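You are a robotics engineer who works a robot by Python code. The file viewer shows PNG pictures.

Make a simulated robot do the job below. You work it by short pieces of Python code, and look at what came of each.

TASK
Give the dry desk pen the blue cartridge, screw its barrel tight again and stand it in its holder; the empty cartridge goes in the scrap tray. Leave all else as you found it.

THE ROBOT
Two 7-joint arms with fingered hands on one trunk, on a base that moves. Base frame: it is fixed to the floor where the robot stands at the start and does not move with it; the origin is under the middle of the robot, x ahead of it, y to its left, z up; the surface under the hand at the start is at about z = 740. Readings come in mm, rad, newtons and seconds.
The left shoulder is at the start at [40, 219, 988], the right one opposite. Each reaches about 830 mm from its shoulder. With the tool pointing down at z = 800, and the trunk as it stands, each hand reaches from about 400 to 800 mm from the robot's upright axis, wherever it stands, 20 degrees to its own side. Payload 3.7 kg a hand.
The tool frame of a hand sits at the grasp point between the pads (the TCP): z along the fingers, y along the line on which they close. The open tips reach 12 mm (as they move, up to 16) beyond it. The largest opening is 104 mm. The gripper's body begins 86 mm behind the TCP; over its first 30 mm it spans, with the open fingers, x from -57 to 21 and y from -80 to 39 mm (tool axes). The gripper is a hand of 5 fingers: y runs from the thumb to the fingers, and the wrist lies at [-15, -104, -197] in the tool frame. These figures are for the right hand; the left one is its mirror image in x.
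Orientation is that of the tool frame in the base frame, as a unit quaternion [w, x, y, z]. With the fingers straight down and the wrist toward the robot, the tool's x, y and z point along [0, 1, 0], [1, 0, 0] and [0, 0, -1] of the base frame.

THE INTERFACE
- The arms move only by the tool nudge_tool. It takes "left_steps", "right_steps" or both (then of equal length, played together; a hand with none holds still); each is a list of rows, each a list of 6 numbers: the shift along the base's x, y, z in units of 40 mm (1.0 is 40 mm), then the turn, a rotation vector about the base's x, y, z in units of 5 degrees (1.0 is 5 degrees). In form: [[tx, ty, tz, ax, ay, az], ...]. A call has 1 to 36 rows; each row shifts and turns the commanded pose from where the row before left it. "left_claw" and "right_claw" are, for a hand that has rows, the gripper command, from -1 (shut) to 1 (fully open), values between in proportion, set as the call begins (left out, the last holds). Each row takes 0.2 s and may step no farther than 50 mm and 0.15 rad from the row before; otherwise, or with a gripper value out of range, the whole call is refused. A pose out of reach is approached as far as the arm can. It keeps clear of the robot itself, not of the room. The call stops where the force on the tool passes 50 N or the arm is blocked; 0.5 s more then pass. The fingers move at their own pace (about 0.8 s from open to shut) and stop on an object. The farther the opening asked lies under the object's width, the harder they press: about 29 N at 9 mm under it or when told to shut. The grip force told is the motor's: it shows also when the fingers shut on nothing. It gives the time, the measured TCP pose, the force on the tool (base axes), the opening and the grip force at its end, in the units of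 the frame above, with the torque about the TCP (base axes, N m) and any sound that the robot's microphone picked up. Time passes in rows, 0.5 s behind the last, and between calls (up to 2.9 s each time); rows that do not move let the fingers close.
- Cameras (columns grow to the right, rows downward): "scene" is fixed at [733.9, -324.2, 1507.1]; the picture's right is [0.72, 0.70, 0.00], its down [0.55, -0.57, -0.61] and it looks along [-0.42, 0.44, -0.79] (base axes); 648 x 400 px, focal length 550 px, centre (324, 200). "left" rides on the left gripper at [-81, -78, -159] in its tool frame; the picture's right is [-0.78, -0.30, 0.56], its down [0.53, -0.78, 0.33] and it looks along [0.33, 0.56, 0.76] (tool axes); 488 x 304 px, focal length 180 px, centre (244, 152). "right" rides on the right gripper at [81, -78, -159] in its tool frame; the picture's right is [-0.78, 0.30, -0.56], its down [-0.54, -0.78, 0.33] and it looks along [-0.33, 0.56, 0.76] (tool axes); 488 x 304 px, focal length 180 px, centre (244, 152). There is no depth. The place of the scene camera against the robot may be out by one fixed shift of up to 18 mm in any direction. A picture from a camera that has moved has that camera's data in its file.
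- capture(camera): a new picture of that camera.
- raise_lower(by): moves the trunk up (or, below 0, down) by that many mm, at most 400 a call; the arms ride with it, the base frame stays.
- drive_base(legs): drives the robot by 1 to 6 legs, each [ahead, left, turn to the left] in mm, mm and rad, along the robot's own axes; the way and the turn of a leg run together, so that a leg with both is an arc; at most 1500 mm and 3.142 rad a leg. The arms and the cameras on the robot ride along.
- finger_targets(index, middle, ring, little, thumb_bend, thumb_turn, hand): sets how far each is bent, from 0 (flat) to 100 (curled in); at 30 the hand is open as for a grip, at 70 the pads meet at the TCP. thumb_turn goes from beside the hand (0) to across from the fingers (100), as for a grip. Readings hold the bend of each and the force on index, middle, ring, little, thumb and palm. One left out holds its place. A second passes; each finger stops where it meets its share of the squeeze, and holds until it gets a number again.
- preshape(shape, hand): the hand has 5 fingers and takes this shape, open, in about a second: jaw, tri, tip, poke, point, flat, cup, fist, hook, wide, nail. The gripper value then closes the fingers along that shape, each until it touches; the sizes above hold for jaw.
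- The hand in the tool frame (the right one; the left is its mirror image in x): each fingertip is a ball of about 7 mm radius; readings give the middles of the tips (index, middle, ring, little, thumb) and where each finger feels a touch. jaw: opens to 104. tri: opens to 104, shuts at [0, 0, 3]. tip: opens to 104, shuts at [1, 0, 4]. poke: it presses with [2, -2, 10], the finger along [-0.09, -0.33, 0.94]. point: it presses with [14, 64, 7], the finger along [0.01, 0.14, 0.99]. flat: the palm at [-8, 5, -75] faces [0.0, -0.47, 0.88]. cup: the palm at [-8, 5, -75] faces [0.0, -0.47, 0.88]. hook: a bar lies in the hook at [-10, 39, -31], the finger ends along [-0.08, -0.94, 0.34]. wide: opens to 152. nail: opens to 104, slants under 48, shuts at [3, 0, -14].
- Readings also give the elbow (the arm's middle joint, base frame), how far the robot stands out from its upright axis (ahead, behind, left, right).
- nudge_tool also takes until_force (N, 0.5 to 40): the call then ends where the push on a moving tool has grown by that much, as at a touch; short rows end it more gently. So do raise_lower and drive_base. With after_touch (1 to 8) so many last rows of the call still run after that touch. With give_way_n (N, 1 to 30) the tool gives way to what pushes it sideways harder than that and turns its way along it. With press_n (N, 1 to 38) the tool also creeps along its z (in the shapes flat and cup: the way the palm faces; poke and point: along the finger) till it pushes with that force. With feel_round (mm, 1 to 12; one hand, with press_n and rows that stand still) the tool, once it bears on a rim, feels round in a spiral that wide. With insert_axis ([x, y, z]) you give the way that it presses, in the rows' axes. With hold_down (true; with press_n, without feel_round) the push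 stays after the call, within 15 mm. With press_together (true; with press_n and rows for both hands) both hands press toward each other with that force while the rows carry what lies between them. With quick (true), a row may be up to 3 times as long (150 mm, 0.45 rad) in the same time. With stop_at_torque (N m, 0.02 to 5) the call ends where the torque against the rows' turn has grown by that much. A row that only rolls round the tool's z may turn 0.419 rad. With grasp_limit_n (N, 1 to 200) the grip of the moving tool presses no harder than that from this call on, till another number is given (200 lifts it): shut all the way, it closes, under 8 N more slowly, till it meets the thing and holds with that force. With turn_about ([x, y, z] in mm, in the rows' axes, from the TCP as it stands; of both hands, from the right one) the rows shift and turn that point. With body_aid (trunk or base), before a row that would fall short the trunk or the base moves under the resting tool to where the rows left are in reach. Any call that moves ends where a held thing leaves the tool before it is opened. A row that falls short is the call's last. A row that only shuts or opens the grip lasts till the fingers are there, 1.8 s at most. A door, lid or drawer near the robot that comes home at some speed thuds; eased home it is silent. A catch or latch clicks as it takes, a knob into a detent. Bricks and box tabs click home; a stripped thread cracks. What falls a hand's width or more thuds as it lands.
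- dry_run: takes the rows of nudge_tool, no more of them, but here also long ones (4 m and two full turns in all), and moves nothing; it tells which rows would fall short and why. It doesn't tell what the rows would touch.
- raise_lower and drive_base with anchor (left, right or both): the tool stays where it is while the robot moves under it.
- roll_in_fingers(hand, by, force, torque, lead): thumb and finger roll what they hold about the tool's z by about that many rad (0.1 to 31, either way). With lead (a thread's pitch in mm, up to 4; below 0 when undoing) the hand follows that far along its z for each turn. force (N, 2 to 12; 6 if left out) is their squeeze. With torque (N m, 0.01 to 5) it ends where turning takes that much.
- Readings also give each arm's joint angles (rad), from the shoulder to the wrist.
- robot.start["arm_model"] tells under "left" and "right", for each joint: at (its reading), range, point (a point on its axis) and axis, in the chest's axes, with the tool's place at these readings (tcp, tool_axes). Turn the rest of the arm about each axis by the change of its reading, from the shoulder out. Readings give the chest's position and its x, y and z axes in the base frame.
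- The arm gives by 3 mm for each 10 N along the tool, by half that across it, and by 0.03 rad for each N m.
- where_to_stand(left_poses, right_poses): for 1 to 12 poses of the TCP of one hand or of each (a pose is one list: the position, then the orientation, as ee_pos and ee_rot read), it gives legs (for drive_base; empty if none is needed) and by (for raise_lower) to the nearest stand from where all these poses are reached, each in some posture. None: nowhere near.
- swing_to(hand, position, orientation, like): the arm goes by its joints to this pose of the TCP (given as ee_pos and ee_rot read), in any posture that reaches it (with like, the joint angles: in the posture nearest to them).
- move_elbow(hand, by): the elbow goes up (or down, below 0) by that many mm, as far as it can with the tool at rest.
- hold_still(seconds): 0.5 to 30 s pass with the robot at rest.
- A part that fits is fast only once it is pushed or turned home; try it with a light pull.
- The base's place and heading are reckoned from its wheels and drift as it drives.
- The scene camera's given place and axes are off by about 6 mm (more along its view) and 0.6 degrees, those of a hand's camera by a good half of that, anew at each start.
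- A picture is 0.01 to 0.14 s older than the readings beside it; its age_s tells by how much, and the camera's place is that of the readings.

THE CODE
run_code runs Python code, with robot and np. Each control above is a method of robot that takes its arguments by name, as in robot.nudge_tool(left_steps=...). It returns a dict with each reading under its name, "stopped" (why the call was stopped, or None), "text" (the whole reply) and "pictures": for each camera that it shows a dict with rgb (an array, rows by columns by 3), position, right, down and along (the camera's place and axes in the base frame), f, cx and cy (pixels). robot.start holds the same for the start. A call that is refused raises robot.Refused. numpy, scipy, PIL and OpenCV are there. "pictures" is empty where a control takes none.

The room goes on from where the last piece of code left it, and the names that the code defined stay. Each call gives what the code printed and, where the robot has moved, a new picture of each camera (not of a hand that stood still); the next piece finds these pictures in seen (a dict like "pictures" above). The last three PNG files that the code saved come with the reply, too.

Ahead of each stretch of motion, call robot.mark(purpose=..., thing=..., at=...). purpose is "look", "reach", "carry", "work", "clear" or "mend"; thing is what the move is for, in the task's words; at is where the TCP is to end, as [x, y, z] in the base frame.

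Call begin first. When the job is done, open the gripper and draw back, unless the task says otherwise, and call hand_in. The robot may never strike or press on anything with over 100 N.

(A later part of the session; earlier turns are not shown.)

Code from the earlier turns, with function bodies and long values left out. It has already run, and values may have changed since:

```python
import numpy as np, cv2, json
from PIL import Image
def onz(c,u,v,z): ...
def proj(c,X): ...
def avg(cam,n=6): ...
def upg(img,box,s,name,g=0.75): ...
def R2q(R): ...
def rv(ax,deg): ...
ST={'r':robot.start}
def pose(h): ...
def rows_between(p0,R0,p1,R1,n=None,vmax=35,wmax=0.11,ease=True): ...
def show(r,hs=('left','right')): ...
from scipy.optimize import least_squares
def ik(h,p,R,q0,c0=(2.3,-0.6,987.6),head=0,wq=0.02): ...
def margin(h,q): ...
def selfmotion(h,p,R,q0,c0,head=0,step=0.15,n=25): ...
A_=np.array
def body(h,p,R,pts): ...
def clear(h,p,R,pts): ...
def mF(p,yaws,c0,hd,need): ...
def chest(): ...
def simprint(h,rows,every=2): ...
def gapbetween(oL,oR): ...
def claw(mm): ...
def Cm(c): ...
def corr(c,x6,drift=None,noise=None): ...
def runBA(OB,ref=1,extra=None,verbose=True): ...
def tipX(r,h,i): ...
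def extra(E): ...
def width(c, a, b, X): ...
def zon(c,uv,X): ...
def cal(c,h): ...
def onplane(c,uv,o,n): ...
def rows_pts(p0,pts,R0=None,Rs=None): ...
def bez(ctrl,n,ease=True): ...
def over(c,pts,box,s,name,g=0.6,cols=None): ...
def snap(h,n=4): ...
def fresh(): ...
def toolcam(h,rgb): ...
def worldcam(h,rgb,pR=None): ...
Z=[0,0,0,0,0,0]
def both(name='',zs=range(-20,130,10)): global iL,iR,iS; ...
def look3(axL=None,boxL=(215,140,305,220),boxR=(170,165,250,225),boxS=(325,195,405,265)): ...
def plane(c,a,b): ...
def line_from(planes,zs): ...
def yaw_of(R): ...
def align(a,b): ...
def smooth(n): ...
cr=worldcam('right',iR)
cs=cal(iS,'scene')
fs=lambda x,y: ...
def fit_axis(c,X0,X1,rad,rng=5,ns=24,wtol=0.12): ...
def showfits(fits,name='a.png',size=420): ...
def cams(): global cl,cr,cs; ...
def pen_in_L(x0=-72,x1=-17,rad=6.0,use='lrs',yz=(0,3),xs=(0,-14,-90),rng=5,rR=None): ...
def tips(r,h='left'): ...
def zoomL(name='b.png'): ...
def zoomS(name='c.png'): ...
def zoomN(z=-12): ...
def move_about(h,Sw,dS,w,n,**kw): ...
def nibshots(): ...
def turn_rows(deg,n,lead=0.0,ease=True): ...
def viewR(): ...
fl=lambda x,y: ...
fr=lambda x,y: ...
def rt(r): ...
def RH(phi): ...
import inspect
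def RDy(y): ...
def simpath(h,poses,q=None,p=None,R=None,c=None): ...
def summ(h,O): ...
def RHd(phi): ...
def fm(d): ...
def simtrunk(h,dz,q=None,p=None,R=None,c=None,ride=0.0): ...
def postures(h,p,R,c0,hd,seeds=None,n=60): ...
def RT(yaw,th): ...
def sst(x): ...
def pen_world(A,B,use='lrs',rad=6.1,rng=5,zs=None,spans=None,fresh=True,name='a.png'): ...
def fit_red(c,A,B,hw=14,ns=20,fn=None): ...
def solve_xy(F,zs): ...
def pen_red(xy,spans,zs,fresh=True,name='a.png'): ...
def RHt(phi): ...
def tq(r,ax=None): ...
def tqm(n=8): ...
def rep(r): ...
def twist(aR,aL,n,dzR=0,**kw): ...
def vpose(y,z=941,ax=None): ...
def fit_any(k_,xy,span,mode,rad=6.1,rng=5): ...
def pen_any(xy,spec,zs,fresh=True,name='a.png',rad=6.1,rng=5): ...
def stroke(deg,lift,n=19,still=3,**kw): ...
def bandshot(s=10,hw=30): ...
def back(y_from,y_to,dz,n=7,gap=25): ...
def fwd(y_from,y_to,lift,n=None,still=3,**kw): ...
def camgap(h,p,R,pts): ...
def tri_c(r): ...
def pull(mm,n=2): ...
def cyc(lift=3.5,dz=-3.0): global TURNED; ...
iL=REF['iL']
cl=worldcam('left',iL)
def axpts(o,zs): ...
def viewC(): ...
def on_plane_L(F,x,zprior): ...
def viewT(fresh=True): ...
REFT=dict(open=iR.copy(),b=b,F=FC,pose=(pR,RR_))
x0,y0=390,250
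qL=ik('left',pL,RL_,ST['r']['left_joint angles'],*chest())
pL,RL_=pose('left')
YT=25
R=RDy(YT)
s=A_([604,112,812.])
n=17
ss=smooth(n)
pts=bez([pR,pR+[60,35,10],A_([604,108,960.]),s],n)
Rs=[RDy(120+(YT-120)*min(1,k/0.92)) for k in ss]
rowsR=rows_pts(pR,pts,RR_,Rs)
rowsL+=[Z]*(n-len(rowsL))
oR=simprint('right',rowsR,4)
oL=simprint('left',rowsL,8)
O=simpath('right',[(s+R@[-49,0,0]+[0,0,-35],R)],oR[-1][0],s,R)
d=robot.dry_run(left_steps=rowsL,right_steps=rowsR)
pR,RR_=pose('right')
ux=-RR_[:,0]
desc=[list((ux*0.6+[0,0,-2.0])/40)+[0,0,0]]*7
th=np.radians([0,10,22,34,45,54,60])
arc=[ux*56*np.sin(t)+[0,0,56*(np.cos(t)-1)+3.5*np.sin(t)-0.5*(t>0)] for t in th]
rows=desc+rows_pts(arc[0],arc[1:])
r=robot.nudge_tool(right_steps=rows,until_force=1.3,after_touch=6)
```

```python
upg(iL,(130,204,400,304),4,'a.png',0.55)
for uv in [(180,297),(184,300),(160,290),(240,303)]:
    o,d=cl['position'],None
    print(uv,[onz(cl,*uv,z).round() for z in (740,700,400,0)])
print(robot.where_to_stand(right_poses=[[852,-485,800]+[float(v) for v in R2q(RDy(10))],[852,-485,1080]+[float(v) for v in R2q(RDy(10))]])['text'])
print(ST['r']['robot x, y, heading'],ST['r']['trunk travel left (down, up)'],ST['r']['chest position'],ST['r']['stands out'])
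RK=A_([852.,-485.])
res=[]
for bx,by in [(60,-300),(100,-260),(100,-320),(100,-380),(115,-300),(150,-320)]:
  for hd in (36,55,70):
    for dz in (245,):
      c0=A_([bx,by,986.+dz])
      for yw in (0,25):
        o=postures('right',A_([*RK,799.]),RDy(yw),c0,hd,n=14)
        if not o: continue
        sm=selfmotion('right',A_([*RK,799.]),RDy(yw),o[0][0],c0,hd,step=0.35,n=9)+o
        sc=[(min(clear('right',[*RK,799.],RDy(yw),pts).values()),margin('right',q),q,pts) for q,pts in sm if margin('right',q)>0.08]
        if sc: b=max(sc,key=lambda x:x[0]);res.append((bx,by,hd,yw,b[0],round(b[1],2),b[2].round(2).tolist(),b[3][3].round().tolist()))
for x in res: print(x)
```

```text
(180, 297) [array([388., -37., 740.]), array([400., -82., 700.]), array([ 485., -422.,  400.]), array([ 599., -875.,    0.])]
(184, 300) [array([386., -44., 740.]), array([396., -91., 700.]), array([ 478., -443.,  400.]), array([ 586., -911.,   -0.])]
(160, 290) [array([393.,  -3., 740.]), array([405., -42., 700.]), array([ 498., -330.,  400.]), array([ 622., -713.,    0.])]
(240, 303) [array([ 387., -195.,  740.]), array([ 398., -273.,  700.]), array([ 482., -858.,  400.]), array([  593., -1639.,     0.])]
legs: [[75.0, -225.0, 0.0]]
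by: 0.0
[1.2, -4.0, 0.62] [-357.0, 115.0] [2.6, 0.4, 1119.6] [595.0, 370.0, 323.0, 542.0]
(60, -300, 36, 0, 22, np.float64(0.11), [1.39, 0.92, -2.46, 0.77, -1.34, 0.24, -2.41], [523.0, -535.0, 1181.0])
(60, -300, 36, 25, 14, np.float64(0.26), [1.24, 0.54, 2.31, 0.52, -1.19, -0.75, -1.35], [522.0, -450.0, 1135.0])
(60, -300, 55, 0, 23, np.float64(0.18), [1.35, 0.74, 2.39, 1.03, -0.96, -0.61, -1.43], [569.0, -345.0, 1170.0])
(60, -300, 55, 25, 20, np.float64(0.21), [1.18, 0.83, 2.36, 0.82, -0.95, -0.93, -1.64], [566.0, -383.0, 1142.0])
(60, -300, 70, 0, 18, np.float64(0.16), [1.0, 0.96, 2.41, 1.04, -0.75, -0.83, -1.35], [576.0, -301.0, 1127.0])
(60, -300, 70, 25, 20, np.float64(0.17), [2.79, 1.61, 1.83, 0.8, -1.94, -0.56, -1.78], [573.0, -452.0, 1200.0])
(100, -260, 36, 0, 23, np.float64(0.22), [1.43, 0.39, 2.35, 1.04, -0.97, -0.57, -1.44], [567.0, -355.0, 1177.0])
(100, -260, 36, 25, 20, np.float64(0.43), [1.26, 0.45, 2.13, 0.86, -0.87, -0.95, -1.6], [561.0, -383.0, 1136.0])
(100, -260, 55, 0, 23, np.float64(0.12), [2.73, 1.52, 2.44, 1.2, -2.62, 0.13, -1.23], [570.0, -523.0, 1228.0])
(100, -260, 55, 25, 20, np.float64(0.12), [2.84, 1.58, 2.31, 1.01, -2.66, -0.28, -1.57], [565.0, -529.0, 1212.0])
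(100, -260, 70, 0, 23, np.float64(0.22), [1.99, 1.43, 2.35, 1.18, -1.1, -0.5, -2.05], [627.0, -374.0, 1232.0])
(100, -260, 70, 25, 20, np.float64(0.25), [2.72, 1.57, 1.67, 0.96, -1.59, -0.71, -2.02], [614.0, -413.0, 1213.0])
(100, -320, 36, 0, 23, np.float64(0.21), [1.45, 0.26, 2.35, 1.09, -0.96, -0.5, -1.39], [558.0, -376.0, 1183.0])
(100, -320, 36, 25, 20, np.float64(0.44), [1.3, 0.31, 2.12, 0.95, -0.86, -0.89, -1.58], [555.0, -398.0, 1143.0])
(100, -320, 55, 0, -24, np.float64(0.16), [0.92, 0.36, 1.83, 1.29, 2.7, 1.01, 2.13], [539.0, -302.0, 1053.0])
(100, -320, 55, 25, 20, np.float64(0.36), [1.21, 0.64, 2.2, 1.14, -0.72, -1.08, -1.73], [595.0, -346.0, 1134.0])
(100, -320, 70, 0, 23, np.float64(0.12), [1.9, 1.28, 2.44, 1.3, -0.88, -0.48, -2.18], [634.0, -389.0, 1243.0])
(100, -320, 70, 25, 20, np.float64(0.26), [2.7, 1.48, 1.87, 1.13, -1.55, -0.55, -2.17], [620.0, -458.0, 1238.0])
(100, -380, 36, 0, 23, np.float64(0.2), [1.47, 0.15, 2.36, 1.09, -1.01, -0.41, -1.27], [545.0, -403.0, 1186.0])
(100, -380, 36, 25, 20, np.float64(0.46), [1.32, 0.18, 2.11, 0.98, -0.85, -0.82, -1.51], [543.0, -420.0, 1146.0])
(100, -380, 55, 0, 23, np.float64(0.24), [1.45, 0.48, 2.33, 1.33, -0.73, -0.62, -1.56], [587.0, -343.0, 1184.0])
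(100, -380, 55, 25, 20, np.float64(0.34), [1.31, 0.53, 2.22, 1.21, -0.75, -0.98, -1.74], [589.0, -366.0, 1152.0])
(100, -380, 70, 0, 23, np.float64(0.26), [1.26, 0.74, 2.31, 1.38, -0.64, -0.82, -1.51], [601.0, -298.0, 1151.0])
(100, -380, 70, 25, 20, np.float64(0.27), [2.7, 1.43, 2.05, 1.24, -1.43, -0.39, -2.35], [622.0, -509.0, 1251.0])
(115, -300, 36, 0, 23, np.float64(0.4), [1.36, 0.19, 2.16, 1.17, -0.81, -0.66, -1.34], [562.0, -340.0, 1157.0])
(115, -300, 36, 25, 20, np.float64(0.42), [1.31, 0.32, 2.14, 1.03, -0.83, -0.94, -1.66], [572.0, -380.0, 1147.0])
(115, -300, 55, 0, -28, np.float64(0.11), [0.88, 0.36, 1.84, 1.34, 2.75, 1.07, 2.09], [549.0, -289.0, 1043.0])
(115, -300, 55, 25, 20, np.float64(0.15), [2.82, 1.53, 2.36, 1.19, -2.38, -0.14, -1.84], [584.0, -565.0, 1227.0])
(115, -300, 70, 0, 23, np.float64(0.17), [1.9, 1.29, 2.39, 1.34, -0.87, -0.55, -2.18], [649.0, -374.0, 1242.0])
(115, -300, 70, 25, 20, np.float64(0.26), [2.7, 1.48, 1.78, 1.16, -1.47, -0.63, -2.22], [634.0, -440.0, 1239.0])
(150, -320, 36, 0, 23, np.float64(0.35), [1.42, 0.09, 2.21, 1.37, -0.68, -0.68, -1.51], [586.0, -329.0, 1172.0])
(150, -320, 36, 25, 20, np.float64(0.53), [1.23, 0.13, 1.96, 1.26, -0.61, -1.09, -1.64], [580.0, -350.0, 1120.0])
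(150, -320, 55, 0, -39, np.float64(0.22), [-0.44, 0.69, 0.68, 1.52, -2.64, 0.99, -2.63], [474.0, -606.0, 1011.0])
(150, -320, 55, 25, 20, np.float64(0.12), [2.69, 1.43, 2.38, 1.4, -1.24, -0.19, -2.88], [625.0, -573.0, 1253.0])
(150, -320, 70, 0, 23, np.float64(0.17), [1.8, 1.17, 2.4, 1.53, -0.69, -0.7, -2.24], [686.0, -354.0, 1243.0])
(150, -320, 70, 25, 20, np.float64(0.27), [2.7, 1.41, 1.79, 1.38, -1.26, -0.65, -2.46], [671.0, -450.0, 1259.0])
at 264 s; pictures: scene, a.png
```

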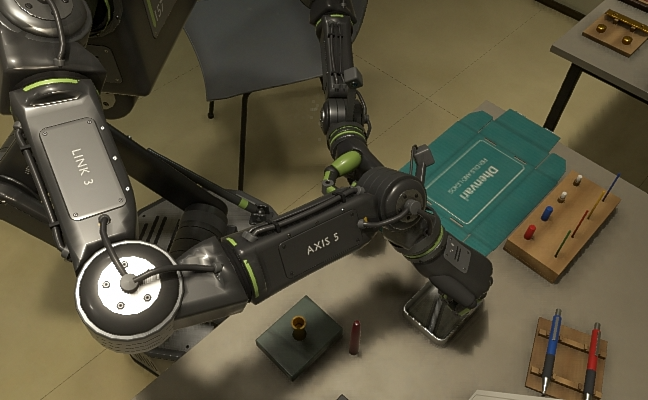

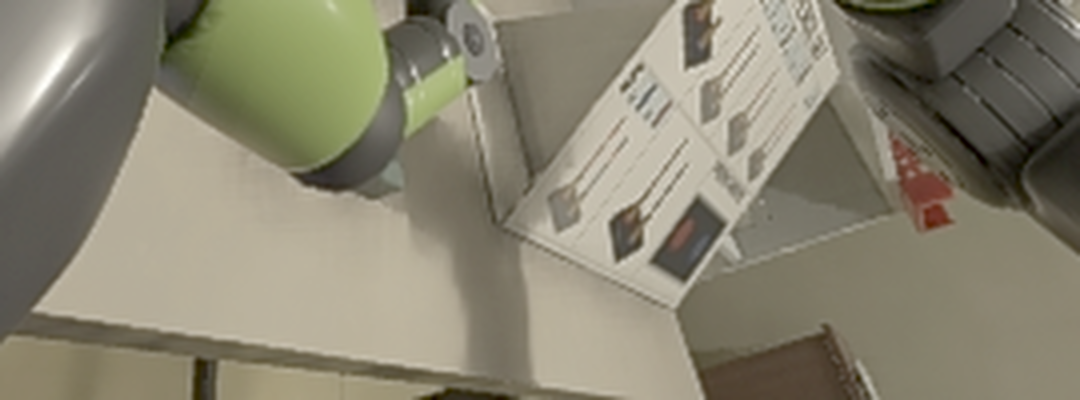

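```python
pR,RR_=pose('right');c_now,hd_now=chest();q_now=A_(ST['r']['right_joint angles']);print(q_now,ST['r']['right_elbow'],hd_now)
def to_now(p,R,b,hd,dz):
    C=rv('z',hd_now-hd);return c_now+C@(A_(p,float)-[b[0],b[1],c_now[2]+dz]),C@R
DZ=110
for b,hd in [((105,-300),45),((105,-300),55),((105,-300),65),((105,-360),55),((105,-360),70),((105,-240),60)]:
  for yw in (10,):
    cc=(A_([*b,c_now[2]+DZ]),hd)
    pt,Rt=to_now([*RK,1085],RDy(yw),b,hd,DZ)
    O1=simpath('right',[(pR+[0,0,120],RR_),(A_([620,-150,990.]),RDy(10)),(pt,Rt)]);q=O1[-1][0]
    O2=simpath('right',[(A_([*RK,799.]),RDy(yw))],q,A_([*RK,1085.]),RDy(yw),cc)
    q2,e,pts,p,R=O2[-1]
    print(b,hd,yw,'travel',pt.round(),fm(summ('right',O1)),'\n    down',fm(summ('right',O2)),clear('right',p,R,pts))
    sm=selfmotion('right',p,R,q2,cc[0],hd,step=0.3,n=14)
    print('      ',[(int(x[1][3][2]),clear('right',p,R,x[1])['sk'],round(float(margin('right',x[0])),2)) for x in sm[::2]])
```

```text
[ 1.049  0.96  -1.274  1.717  0.698 -1.115  1.07 ] [445.6, -256.3, 1026.4] 35.549666864725346
(105, -300) 45 10 travel [ 709. -305.  975.] {'m': 0.52, 'e': 0.0, 'cl': 22.0, 'low': 801.0, 'elb': [332.0, -422.0, 1135.0], 'q': [1.25, 1.69, -1.13, 1.48, 1.32, -1.11, 0.46]} 
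    down {'m': 0.86, 'e': 0.0, 'cl': 21.0, 'low': 777.0, 'elb': [544.0, -607.0, 1184.0], 'q': [0.87, 1.4, -1.6, 1.18, 1.1, -0.31, 0.91]} {'sk': 29, 'skback': 34, 'ct': 43, 'cab': 169, 'wall': 21}
       [(1211, 40, 0.08), (1196, 35, 0.51), (1183, 29, 0.97), (1169, 23, 1.15), (1148, 14, 1.15), (1109, -3, 1.09), (1049, -28, 1.09), (996, -38, 1.02), (970, -45, 0.89), (978, -51, 0.74)]
(105, -300) 55 10 travel [ 645. -423.  975.] {'m': 0.52, 'e': 0.0, 'cl': -9.0, 'low': 801.0, 'elb': [249.0, -458.0, 1158.0], 'q': [1.28, 1.99, -1.27, 1.54, 1.43, -1.01, 0.43]} 
    down {'m': 0.38, 'e': 0.0, 'cl': 21.0, 'low': 777.0, 'elb': [567.0, -574.0, 1218.0], 'q': [1.22, 1.6, -2.19, 1.25, 0.82, -0.14, 1.37]} {'sk': 42, 'skback': 46, 'ct': 43, 'cab': 198, 'wall': 21}
       [(1213, 41, 0.0), (1217, 42, 0.38), (1219, 43, 0.79), (1221, 43, 0.97), (1223, 44, 0.96), (1226, 45, 0.7), (1230, 47, 0.44), (1235, 48, 0.31), (1239, 50, 0.0)]
(105, -300) 65 10 travel [ 562. -528.  975.] {'m': 0.32, 'e': 0.0, 'cl': -27.0, 'low': 801.0, 'elb': [168.0, -470.0, 1162.0], 'q': [1.36, 2.24, -1.38, 1.55, 1.5, -0.98, 0.34]} 
    down {'m': 0.05, 'e': 0.0, 'cl': 21.0, 'low': 777.0, 'elb': [541.0, -581.0, 1190.0], 'q': [1.79, 1.98, -2.52, 1.25, 1.19, -0.24, 0.71]} {'sk': 30, 'skback': 35, 'ct': 43, 'cab': 189, 'wall': 21}
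       [(1235, 48, 0.0), (1232, 46, 0.17), (1229, 45, 0.14), (1225, 44, 0.11), (1220, 42, 0.08), (1207, 38, 0.05), (1162, 18, 0.08), (1091, -12, 0.23), (1022, -35, 0.09), (986, -40, 0.0)]
(105, -360) 55 10 travel [ 665. -366.  975.] {'m': 0.52, 'e': 0.0, 'cl': -4.0, 'low': 801.0, 'elb': [279.0, -448.0, 1153.0], 'q': [1.25, 1.89, -1.2, 1.6, 1.32, -1.08, 0.6]} 
    down {'m': 0.68, 'e': 0.0, 'cl': 21.0, 'low': 777.0, 'elb': [577.0, -617.0, 1210.0], 'q': [1.01, 1.54, -1.89, 1.31, 0.74, -0.29, 1.44]} {'sk': 43, 'skback': 47, 'ct': 43, 'cab': 172, 'wall': 21}
       [(1215, 45, 0.03), (1211, 44, 0.46), (1209, 43, 0.9), (1206, 42, 1.03), (1203, 41, 1.04), (1195, 38, 0.75), (1161, 23, 0.57), (1092, -9, 0.69), (1021, -39, 0.89)]
(105, -360) 70 10 travel [ 548. -525.  975.] {'m': 0.28, 'e': 0.0, 'cl': -25.0, 'low': 801.0, 'elb': [154.0, -469.0, 1167.0], 'q': [1.35, 2.29, -1.39, 1.63, 1.43, -0.99, 0.49]} 
    down {'m': 0.1, 'e': 0.0, 'cl': 21.0, 'low': 777.0, 'elb': [546.0, -619.0, 1179.0], 'q': [1.83, 2.07, -2.47, 1.34, 0.92, -0.36, 0.94]} {'sk': 28, 'skback': 33, 'ct': 43, 'cab': 157, 'wall': 21}
       [(1251, 55, 0.0), (1246, 53, 0.29), (1239, 51, 0.23), (1229, 47, 0.15), (1214, 43, 0.1), (1179, 28, 0.1), (1114, 0, 0.19), (1039, -31, 0.1)]
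(105, -240) 60 10 travel [ 581. -532.  975.] {'m': 0.38, 'e': 0.0, 'cl': -31.0, 'low': 801.0, 'elb': [188.0, -469.0, 1157.0], 'q': [1.37, 2.18, -1.38, 1.44, 1.58, -0.98, 0.17]} 
    down {'m': 0.03, 'e': 0.0, 'cl': 10.0, 'low': 777.0, 'elb': [505.0, -556.0, 1150.0], 'q': [2.07, 2.05, -2.53, 1.13, 1.48, -0.37, 0.14]} {'sk': 10, 'skback': 15, 'ct': 43, 'cab': 196, 'wall': 21}
       [(1150, 10, 0.03), (1084, -17, 0.21), (1022, -36, 0.15), (985, -44, 0.0)]
at 264 s; pictures: none, as the robot has not moved
```

```python
robot.mark(purpose="reach",thing="blue cartridge",at=[852.,-485.,800.])
r=robot.raise_lower(by=108);rep(r);show(r);print(r['chest position'],r['trunk travel left (down, up)'])
c_now,hd_now=chest();BF=A_([105.,-330.]);HF=55.
pt,Rt=to_now([795,-485,1085],RDy(10),BF,HF,0);print(pt,yaw_of(Rt))
pR,RR_=pose('right');n=19;ss=smooth(n)
pts=bez([pR,pR+[0,-40,110],A_([630,-170,1085.]),pt],n);y0=yaw_of(RR_);Rs=[RDy(y0+(yaw_of(Rt)-y0)*k) for k in ss]
rowsR=rows_pts(pR,pts,RR_,Rs);print(np.linalg.norm(A_(rowsR)[:,:3],axis=1).max())
oR=simprint('right',rowsR,3);pL,RL_=pose('left');qL=ik('left',pL,RL_,r['left_joint angles'],*chest());print(gapbetween([(None,0,qL[2],pL,RL_)]*len(oR),oR))
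print(robot.dry_run(right_steps=rowsR)['text'])
```

```text
t 266.1 None Tax [0.016, 0.051] FL [-0.4, -0.4, -0.4] FR [0.1, 0.3, 1.2] {}
   l [[-4.6, 6.7, -12.9], [-1.3, -11.0, -14.4]] [[-2.7, 2.8, -8.9], [-2.5, -7.2, -10.4]] [23.6, 24.1] 1.7
   r [[2.5, 3.8, 3.6], [-2.4, -9.0, 3.6]] None [0.0, 0.0] 0.0
t 266.1 stopped None
left pos [443.9, 36.7, 988.5] rot [0.597, 0.395, 0.505, -0.483] F [-0.4, -0.4, -0.4] T [0.0, -0.02, -0.01] gap 1.7 gf 25.4 ff [23.6, 0.0, 0.0, 0.1, 24.1, 0.1]
right pos [620.1, 80.9, 900.0] rot [0.0, 0.536, 0.844, -0.001] F [0.1, 0.3, 1.2] T [0.01, 0.01, 0.02] gap 0.0 gf 10.8 ff [0.0, 0.1, 0.0, 0.1, 0.0, 0.0]
   left_touch [[-2.7, 2.8, -8.9], None, None, None, [-2.5, -7.2, -10.4]]
[4.3, 0.1, 1226.1] [-465.0, 7.0]
[ 603.30865451 -375.81705445 1085.        ] -9.450333135274661
0.8493178910073154
0 [620.  75. 914.] [ 1.06  0.98 -1.27  1.75  0.72 -1.14  1.08] m 0.77 e 0.0 elb [ 449. -262. 1140.] wr [ 531.   18. 1112.] cl 130 low 892
3 [621.  32. 967.] [ 1.12  1.12 -1.22  1.87  0.81 -1.24  1.09] m 0.64 e 0.0 elb [ 440. -297. 1167.] wr [ 528.  -17. 1164.] cl 143 low 945
6 [ 622.  -44. 1016.] [ 1.16  1.34 -1.16  1.98  0.94 -1.29  1.07] m 0.53 e 0.0 elb [ 409. -353. 1199.] wr [ 524.  -83. 1213.] cl 166 low 994
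9 [ 621. -138. 1052.] [ 1.18  1.61 -1.12  2.03  1.08 -1.25  1.  ] m 0.49 e 0.0 elb [ 355. -408. 1233.] wr [ 519. -165. 1249.] cl 142 low 1030
12 [ 617. -234. 1073.] [ 1.2   1.85 -1.14  2.    1.21 -1.16  0.88] m 0.52 e 0.0 elb [ 292. -443. 1260.] wr [ 512. -250. 1271.] cl 80 low 1051
15 [ 610. -318. 1083.] [ 1.22  2.02 -1.19  1.91  1.31 -1.07  0.75] m 0.55 e 0.0 elb [ 244. -458. 1275.] wr [ 505. -323. 1280.] cl 63 low 1061
18 [ 603. -376. 1085.] [ 1.24  2.1  -1.24  1.83  1.37 -1.03  0.65] m 0.47 e 0.0 elb [ 218. -463. 1280.] wr [ 498. -373. 1282.] cl 66 low 1063
[54, 56, 61, 71, 86, 106, 129, 154, 181, 206, 232, 254, 274, 294, 308, 308, 308, 308, 308]
every row is in reach
right fingertips at the last pose, as now bent (base frame): [[606.0, -374.0, 1083.0], [598.0, -384.0, 1135.0], [592.0, -399.0, 1142.0], [589.0, -410.0, 1149.0], [595.0, -377.0, 1083.0]]
at 267 s; pictures: scene, right, left
```

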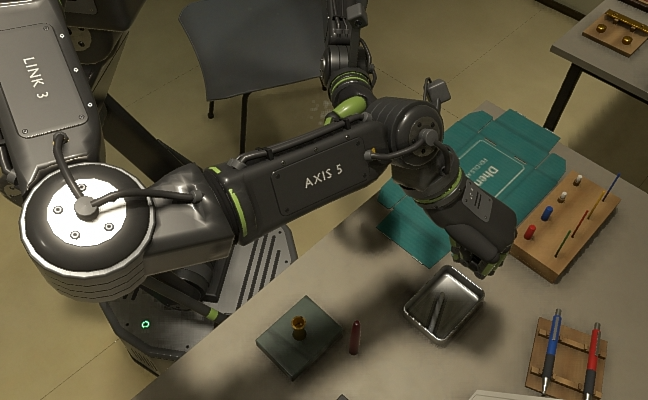

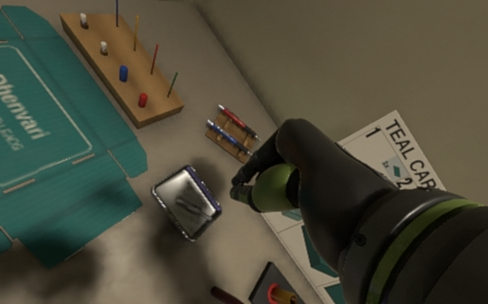

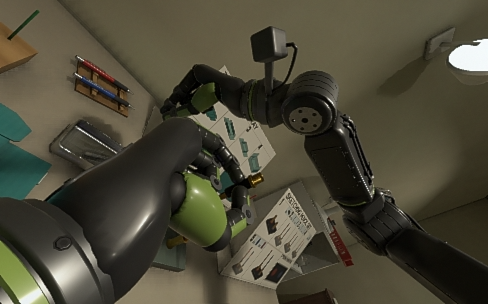

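```python
r=robot.nudge_tool(right_steps=rowsR,right_claw=claw(26));rep(r);show(r,('right',));print(r['right_joint angles'],r['right_elbow'],r['chest position'],r['robot x, y, heading'],r['stands out'])
cams();VR1=dict(cr);upg(iR,(0,0,488,304),2.5,'a.png',0.65)
over(cr,[A_([852,-485,z]) for z in (758,785,812)]+[A_([625,y,1004]) for y in range(-700,-299,50)]+[A_([868,y,1005]) for y in (-401,-350,-300)],(0,0,488,304),2.5,'a.png',0.65)
```

```text
t 273.2 None Tax [-0.023, 0.303] FL [0.8, 0.1, 0.5] FR [0.7, 0.0, -0.2] {}
   l [[-4.6, 6.7, -13.9], [-2.9, -10.3, -14.9]] [[-2.8, 3.0, -9.1], [-2.0, -6.5, -9.9]] [24.5, 26.7] 2.3
   r [[-0.2, 20.0, 3.6], [0.2, -20.6, 3.0]] None [0.0, 0.0] 25.4
t 273.2 stopped None
right pos [601.9, -376.3, 1087.0] rot [-0.001, 0.764, 0.645, 0.0] F [0.7, 0.0, -0.2] T [0.02, -0.04, 0.02] gap 25.4 gf 0.2 ff [0.0, 0.0, 0.0, 0.0, 0.0, 0.0]
   left_touch [[-2.8, 3.0, -9.1], None, None, None, [-2.0, -6.5, -9.9]]
   right joints allow a turn about the tool's z of [1.396, -1.92]
[1.237, 2.1, -1.232, 1.836, 1.367, -1.037, 0.658] [216.5, -460.0, 1282.5] [2.6, -2.4, 1228.2] [1.2, -4.0, 0.62] [454.0, 294.0, 322.0, 716.0]
at 273 s; pictures: scene, right, a.png
```

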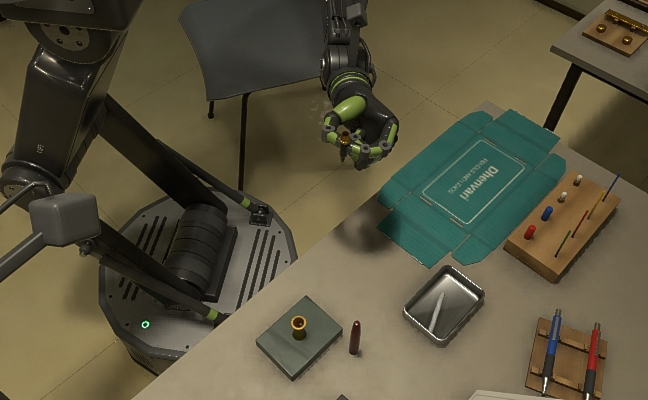

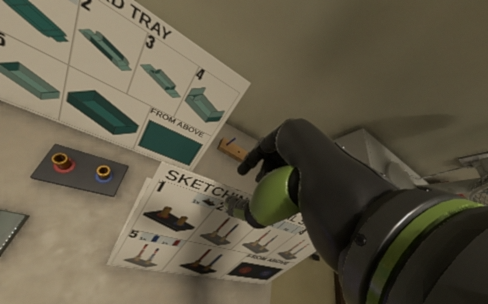

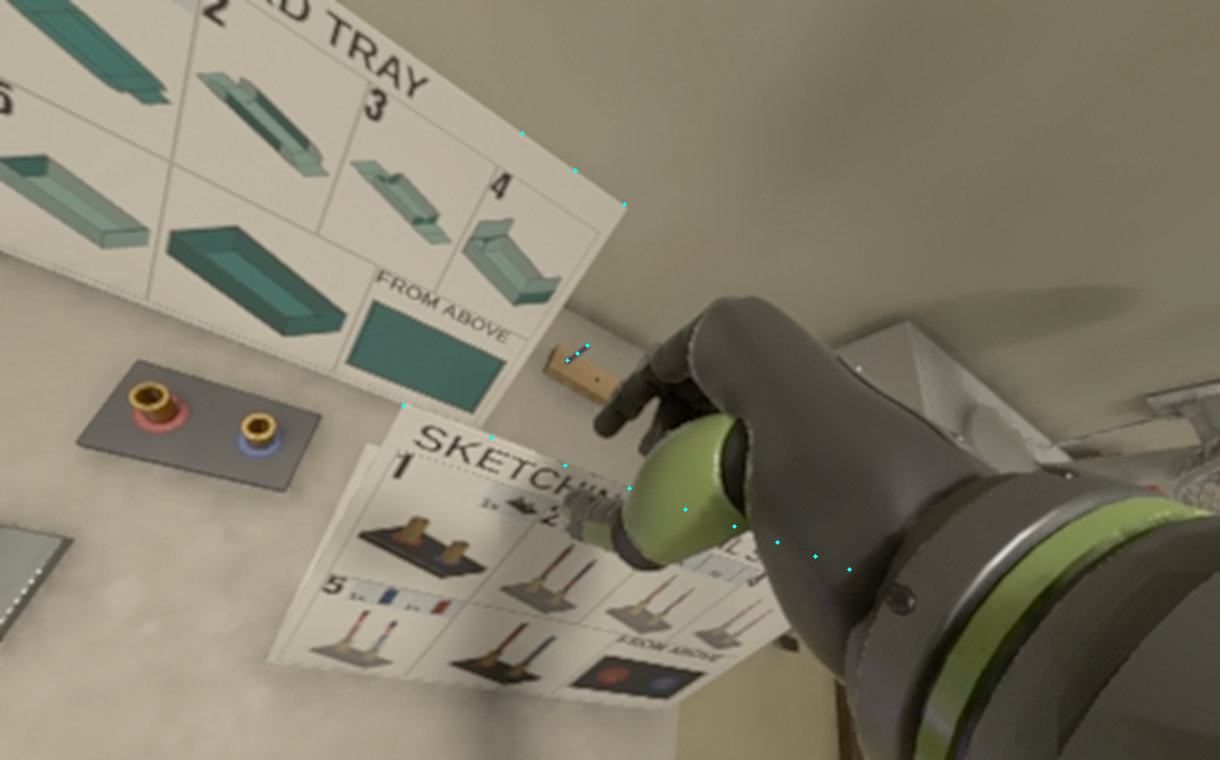

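```python
def leg_to(x,y,hdeg):
    x0,y0,h0=ST['r']['robot x, y, heading'];th=np.radians(hdeg)-h0;d=rv('z',-np.degrees(h0))[:2,:2]@[x-x0,y-y0]
    V=A_([[np.sin(th),-(1-np.cos(th))],[1-np.cos(th),np.sin(th)]])/th if abs(th)>1e-6 else np.eye(2)
    a=np.linalg.solve(V,d);return [float(a[0]),float(a[1]),float(th)]
leg=leg_to(105,-330,55);print(leg)
S_before=cs['rgb'].copy()
robot.mark(purpose="reach",thing="blue cartridge",at=[852.,-485.,800.])
r=robot.drive_base(legs=[leg]);rep(r);show(r);print(r['robot x, y, heading'],r['chest position'],r['right_elbow'])
cams();VR2=dict(cr)
over(cr,[A_([852,-485,z]) for z in (758,785,812)]+[A_([625,y,1004]) for y in range(-700,-299,50)]+[A_([868,y,1005]) for y in (-401,-350,-300)],(0,0,488,304),2.5,'a.png',0.65)
```

```text
[-159.27131539583684, -304.6584302310384, 0.33993108859688126]
t 276.2 None Tax [0.077, 0.141] FL [0.6, 0.4, -0.7] FR [-0.1, 0.7, 0.3] {}
   l [[-4.6, 6.7, -13.9], [-2.9, -10.3, -14.9]] [[-3.5, 3.2, -9.7], [-2.3, -6.9, -10.4]] [24.5, 26.8] 2.4
   r [[-0.2, 20.0, 3.6], [0.2, -20.6, 3.0]] None [0.0, 0.0] 25.4
t 276.2 stopped None
left pos [510.5, -143.7, 988.8] rot [0.672, 0.302, 0.565, -0.371] F [0.6, 0.4, -0.7] T [0.05, 0.02, -0.03] gap 2.4 gf 24.7 ff [24.5, 0.1, 0.1, 0.0, 26.8, 0.1]
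right pos [801.3, -476.3, 1085.1] rot [-0.001, 0.64, 0.768, -0.002] F [-0.1, 0.7, 0.3] T [0.01, 0.0, -0.02] gap 25.4 gf 0.0 ff [0.0, 0.0, 0.0, 0.0, 0.0, 0.1]
   left_touch [[-3.5, 3.2, -9.7], None, None, None, [-2.3, -6.9, -10.4]]
[104.9, -328.3, 0.969] [110.4, -330.7, 1227.7] [468.8, -694.0, 1279.0]
at 276 s; pictures: scene, right, left, a.png
```

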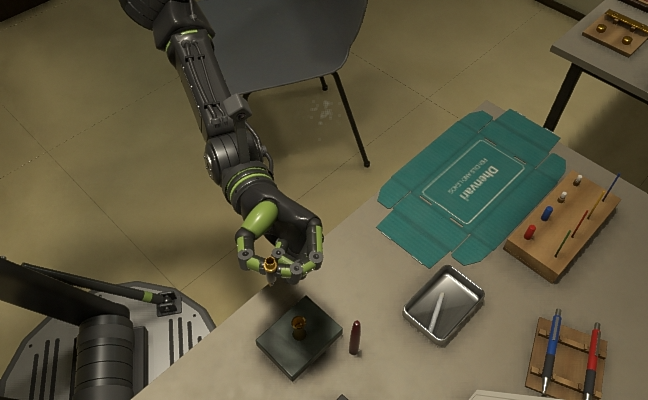

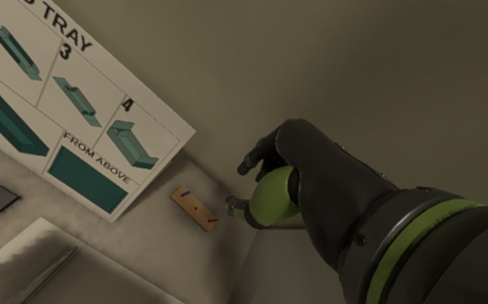

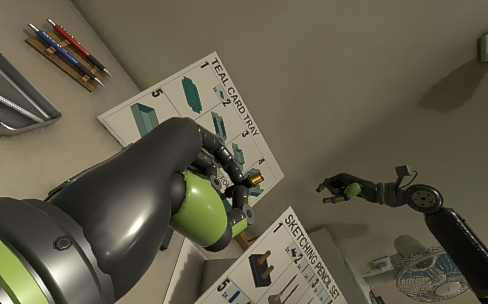

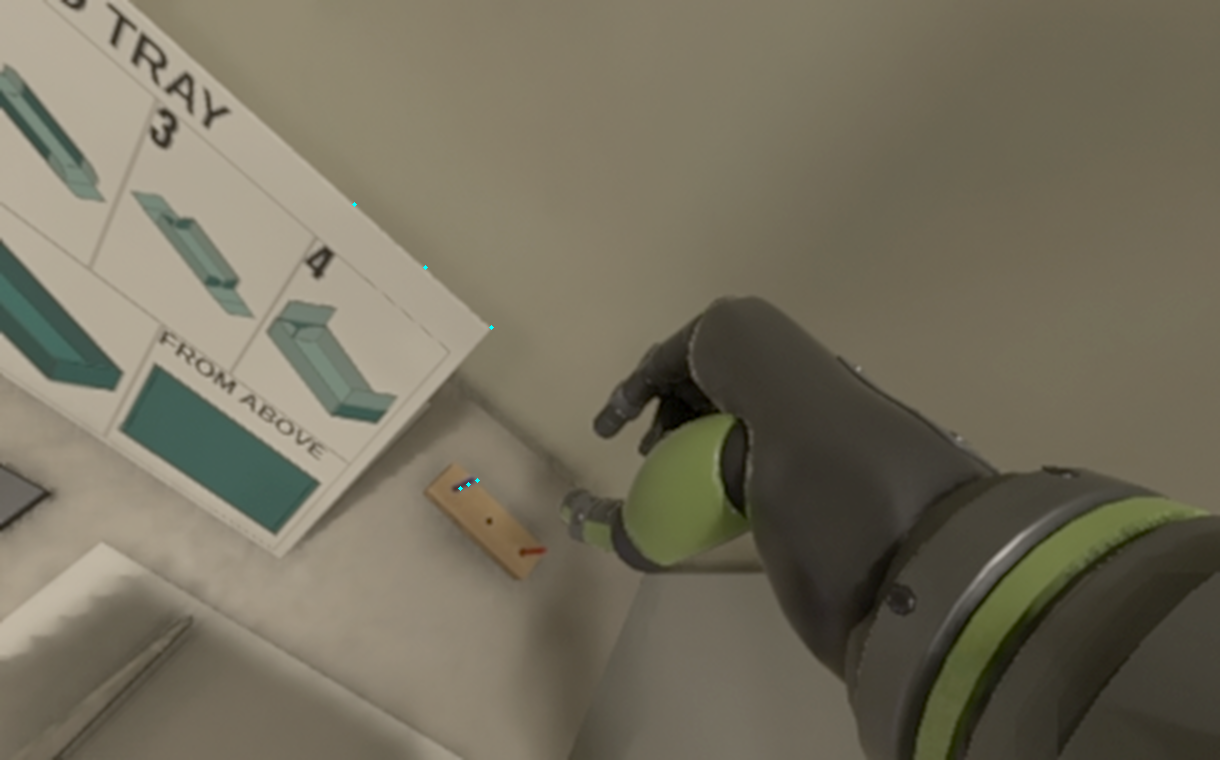

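```python
upg(iR,(160,170,235,245),12,'b.png',0.6)
pR,RR_=pose('right');n=11;YF=10
mid=A_([850,-483,890.])
pts=bez([pR,A_([848,-483,1075.]),mid+[0,0,110],mid],n);Rs=[RDy(yaw_of(RR_)+(YF-yaw_of(RR_))*(i+1)/n) for i in range(n)]
rowsR=rows_pts(pR,pts,RR_,Rs);rest=[[0,0,-15/40,0,0,0]]*6
o=simprint('right',rowsR+rest,2);print(clear('right',o[-1][3],o[-1][4],o[-1][2]))
d=robot.dry_run(right_steps=rowsR+rest);print(d['text'])
if 'every row is in reach' in d['text'] and min(min(clear('right',x[3],x[4],x[2]).values()) for x in o[:n])>18:
    r=robot.nudge_tool(right_steps=rowsR);rep(r);show(r,('right',));print(r['right_joint angles'],r['right_elbow'],r['chest position'])
    cams();VR3=dict(cr);over(cr,[A_([852,-485,z]) for z in (758,785,812)],(160,150,260,240),11,'a.png',0.6)
```

```text
0 [ 813. -478. 1081.] [ 1.23  2.07 -1.25  1.79  1.36 -1.01  0.64] m 0.5 e 0.0 elb [ 478. -688. 1279.] wr [ 713. -511. 1278.] cl 60 low 1059
2 [ 835. -481. 1053.] [ 1.23  2.01 -1.33  1.7   1.35 -0.93  0.62] m 0.55 e 0.0 elb [ 493. -680. 1273.] wr [ 735. -514. 1251.] cl 38 low 1031
4 [ 846. -482. 1009.] [ 1.21  1.97 -1.45  1.65  1.31 -0.8   0.66] m 0.6 e 0.0 elb [ 505. -672. 1268.] wr [ 746. -516. 1206.] cl 27 low 987
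6 [ 849. -483.  961.] [ 1.19  1.92 -1.58  1.61  1.24 -0.66  0.74] m 0.65 e 0.0 elb [ 517. -663. 1261.] wr [ 749. -516. 1158.] cl 24 low 939
8 [ 850. -483.  919.] [ 1.17  1.86 -1.69  1.56  1.16 -0.54  0.85] m 0.71 e 0.0 elb [ 530. -653. 1254.] wr [ 750. -516. 1116.] cl 23 low 897
10 [ 850. -483.  890.] [ 1.16  1.81 -1.77  1.52  1.09 -0.46  0.94] m 0.75 e 0.0 elb [ 540. -643. 1248.] wr [ 750. -516. 1087.] cl 23 low 868
12 [ 850. -483.  860.] [ 1.15  1.75 -1.86  1.47  1.   -0.39  1.07] m 0.71 e 0.0 elb [ 551. -632. 1239.] wr [ 750. -516. 1057.] cl 23 low 838
14 [ 850. -483.  830.] [ 1.15  1.68 -1.96  1.41  0.88 -0.31  1.24] m 0.61 e 0.0 elb [ 563. -618. 1229.] wr [ 750. -516. 1027.] cl 23 low 808
16 [ 850. -483.  800.] [ 1.15  1.61 -2.06  1.34  0.68 -0.24  1.5 ] m 0.5 e 0.0 elb [ 575. -600. 1218.] wr [ 750. -516.  997.] cl 23 low 778
{'sk': 43, 'skback': 47, 'ct': 45, 'cab': 185, 'wall': 23}
every row is in reach
right fingertips at the last pose, as now bent (base frame): [[869.0, -480.0, 797.0], [848.0, -493.0, 848.0], [847.0, -509.0, 857.0], [847.0, -520.0, 863.0], [829.0, -487.0, 798.0]]
t 278.8 None Tax [-0.002, -0.179] FL [0.0, -0.2, -0.4] FR [-0.4, 0.1, 0.6] {}
   l [[-4.6, 6.7, -13.9], [-2.9, -10.3, -14.9]] [[-3.2, 3.2, -9.2], [-2.0, -7.0, -11.3]] [23.9, 25.7] 2.2
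   r [[-0.2, 20.0, 3.6], [0.2, -20.6, 3.0]] None [0.0, 0.0] 25.4
t 278.8 stopped None
right pos [851.0, -483.3, 890.5] rot [-0.003, 0.643, 0.765, 0.003] F [-0.4, 0.1, 0.6] T [0.02, 0.01, -0.01] gap 25.4 gf 0.0 ff [0.0, 0.0, 0.0, 0.0, 0.0, 0.0]
   left_touch [[-3.2, 3.2, -9.2], None, None, None, [-2.0, -7.0, -11.3]]
   right joints allow a turn about the tool's z of [2.443, 0.0]
[1.117, 1.822, -1.735, 1.532, 1.093, -0.452, 0.955] [538.6, -643.1, 1253.9] [110.9, -330.2, 1227.7]
at 279 s; pictures: scene, right, b.png, a.png
```

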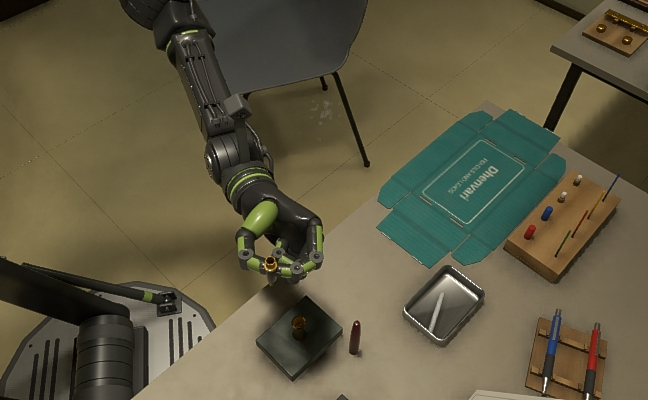

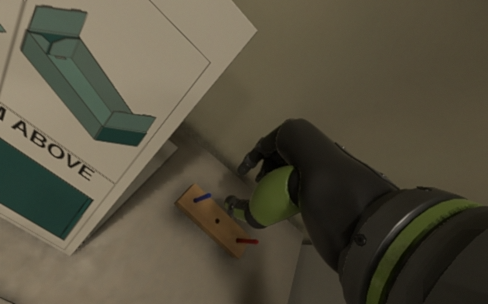

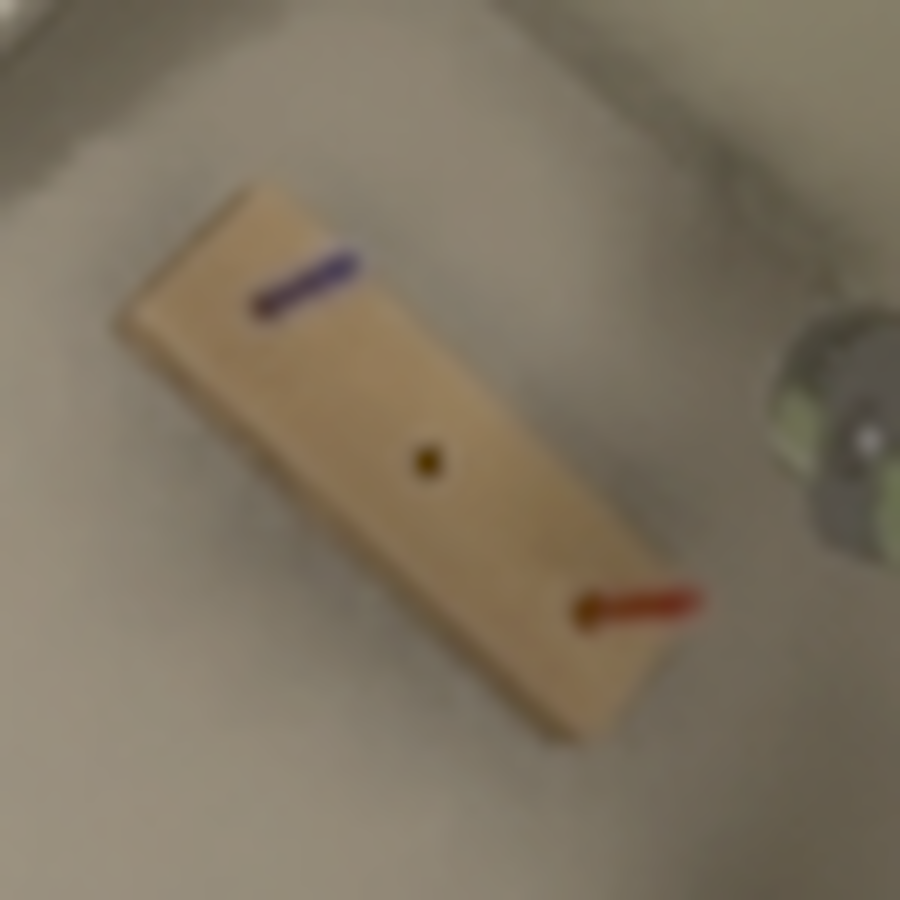

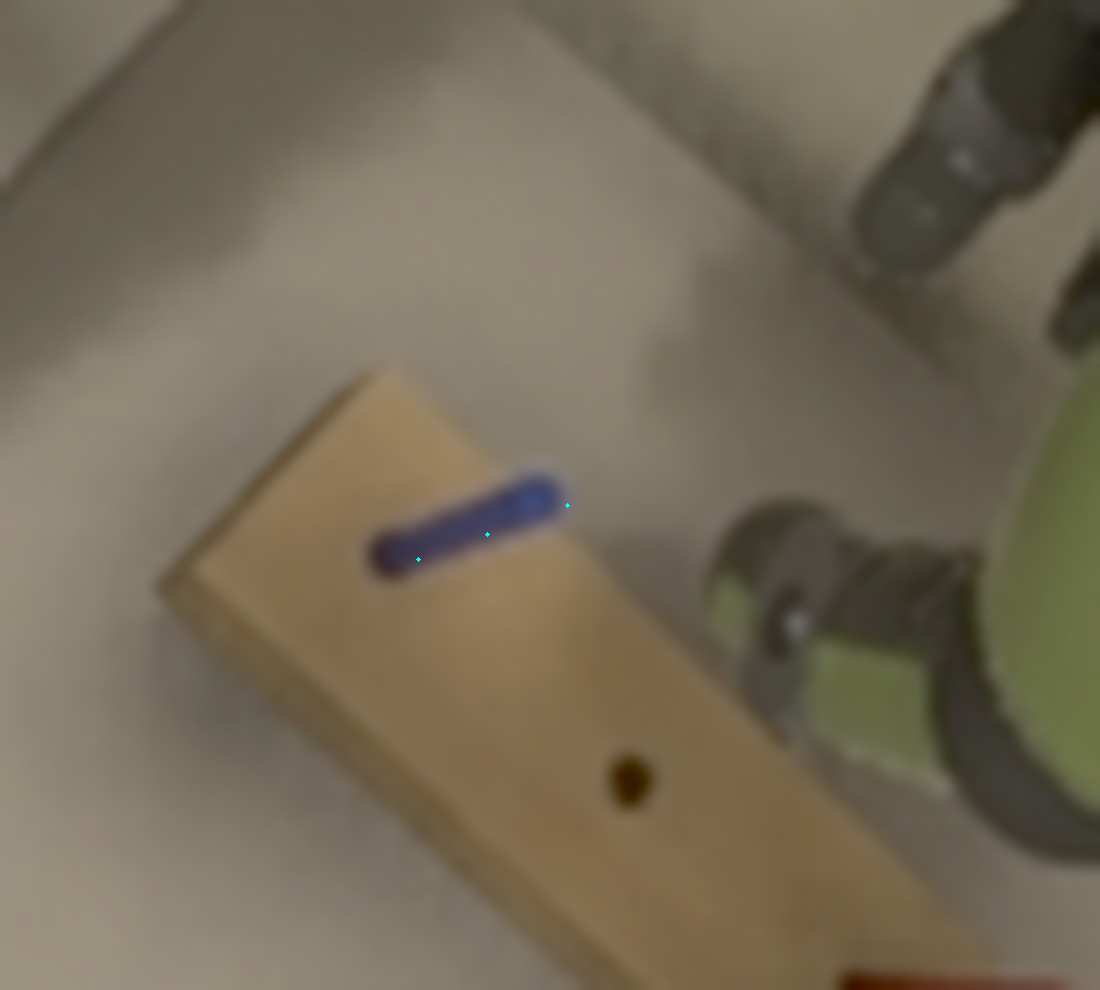

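```python
def triX(obs):
    def f(X): return np.concatenate([proj(c,X)-uv for c,uv in obs])
    s=least_squares(f,A_([850,-485,780.]));return s.x.round(1),f(s.x).round(2)
for nm,a,b in [('hole',(195.67,208.5),(217.27,221.0)),('foot',(181.9,195.4),(195.6,200.4)),('top',(188.9,192.2),(208.7,195.3))]:
    print(nm,triX([(VR2,A_(a)),(VR3,A_(b))]))
for z in (754,758,762): print(z,onz(VR3,195.6,200.4,z).round(1),onz(VR3,217.27,221.0,z).round(1))
for z in (808,812,816): print(z,onz(VR3,208.7,195.3,z).round(1))
print('corner top/bottom',[onz(VR3,160+192/11,150+572/11,z).round(1) for z in (754,758,762)],onz(VR3,160+158/11,150+587/11,740).round(1))
# reference of the well-centred old cartridge
ct=toolcam('right',REFT['open']);over(ct,[A_([1.5,-1,z]) for z in (-12,-11,0,20,40)],(210,170,260,205),20,'a.png',0.5)
ct=toolcam('right',REFT['closed']);over(ct,[A_([1.5,-1,z]) for z in (-12,-11,0,20,40)],(210,170,260,205),20,'b.png',0.5)
```

```text
hole (array([ 843.4, -531.1,  761.1]), array([ 0.28, -0.45, -0.17,  0.29]))
foot (array([ 845.6, -478.6,  771.3]), array([ 0.22, -0.55, -0.13,  0.34]))
top (array([ 849.1, -480.8,  813.7]), array([ 0.09, -0.56, -0.05,  0.33]))
754 [ 851.4 -482.2  754. ] [ 846.  -533.8  754. ]
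758 [ 850.2 -481.3  758. ] [ 844.8 -532.3  758. ]
762 [ 849.  -480.5  762. ] [ 843.6 -530.7  762. ]
808 [ 851.7 -482.1  808. ]
812 [ 850.2 -481.   812. ]
816 [ 848.7 -480.   816. ]
corner top/bottom [array([ 832.5, -459.8,  754. ]), array([ 831.6, -459.2,  758. ]), array([ 830.6, -458.7,  762. ])] [ 831.5 -459.1  740. ]
at 279 s; pictures: a.png, b.png
```

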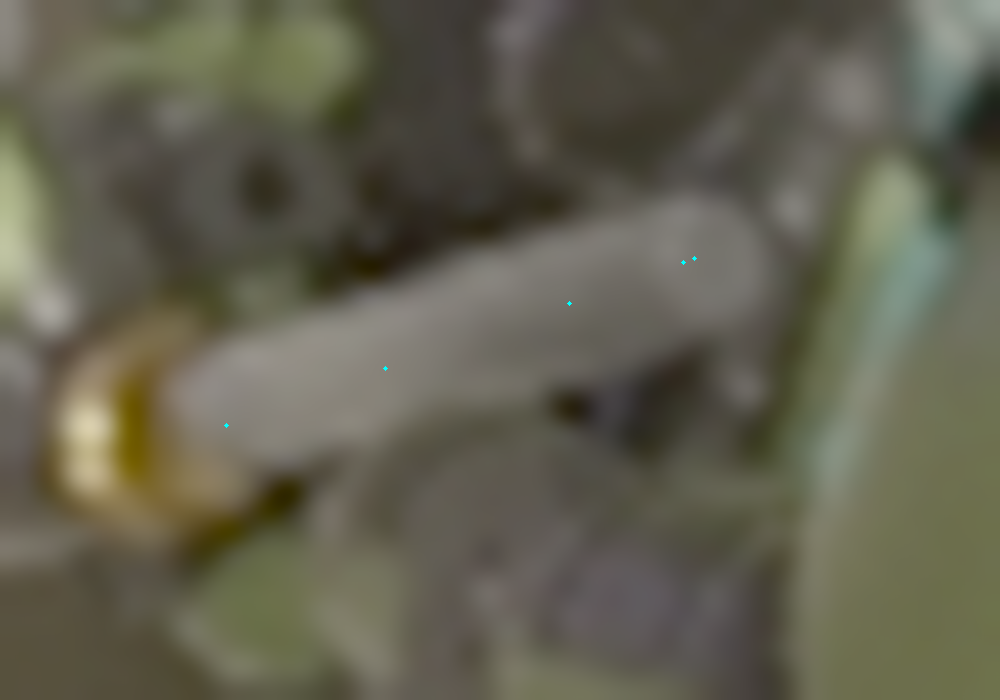

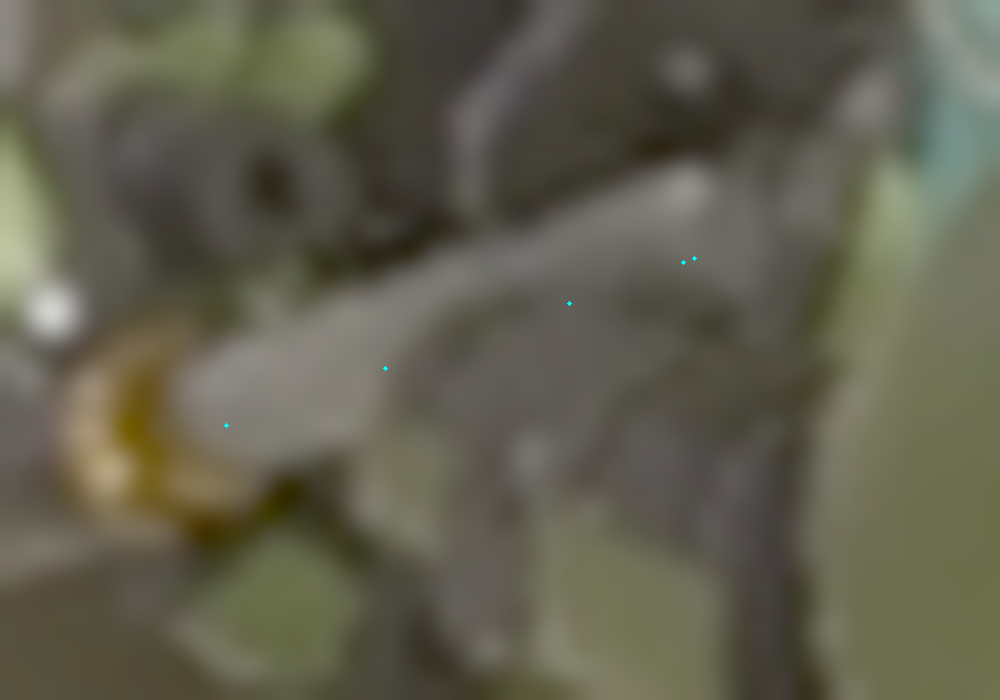

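```python
TPC=A_([1.5,0.3,0]);pR,RR_=pose('right');BL=A_([850.2,-481.1,800.])
tg=BL-RR_@TPC;rowsR=rows_between(pR,RR_,tg,RDy(10),n=7)
r=robot.nudge_tool(right_steps=rowsR,right_claw=claw(19));rep(r);show(r,('right',));print(r['right_joint angles'],r['right_elbow'])
iR=avg('right',10)['rgb'];cr=worldcam('right',iR);VR4=dict(cr)
over(toolcam('right',iR),[TPC+[0,0,z] for z in (-12,0,20,42)],(210,170,260,205),20,'a.png',0.5)
Image.fromarray(cv2.resize(avg('left',4)['rgb'][150:260,270:420],None,fx=6,fy=6,interpolation=cv2.INTER_LANCZOS4)).save('b.png')
```

```text
t 280.5 None Tax [0.059, -0.686] FL [0.6, -0.3, -0.5] FR [-1.0, -0.5, 0.3] {}
   l [[-4.6, 6.7, -13.9], [-2.9, -10.3, -14.9]] [[-2.9, 3.2, -9.0], [-1.2, -7.0, -11.4]] [23.9, 25.7] 2.2
   r [[0.9, 16.3, 3.5], [0.3, -17.9, 3.4]] None [0.0, 0.1] 18.5
t 280.5 stopped None
right pos [850.2, -482.8, 801.0] rot [0.002, 0.644, 0.765, 0.001] F [-1.0, -0.5, 0.3] T [0.01, 0.0, 0.0] gap 18.5 gf 0.0 ff [0.0, 0.0, 0.0, 0.1, 0.1, 0.1]
   left_touch [[-2.9, 3.2, -9.0], None, None, None, [-1.2, -7.0, -11.4]]
   right joints allow a turn about the tool's z of [2.094, 0.0]
[1.094, 1.62, -2.0, 1.354, 0.653, -0.25, 1.52] [571.3, -601.3, 1218.2]
at 281 s; pictures: scene, right, a.png, b.png
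```

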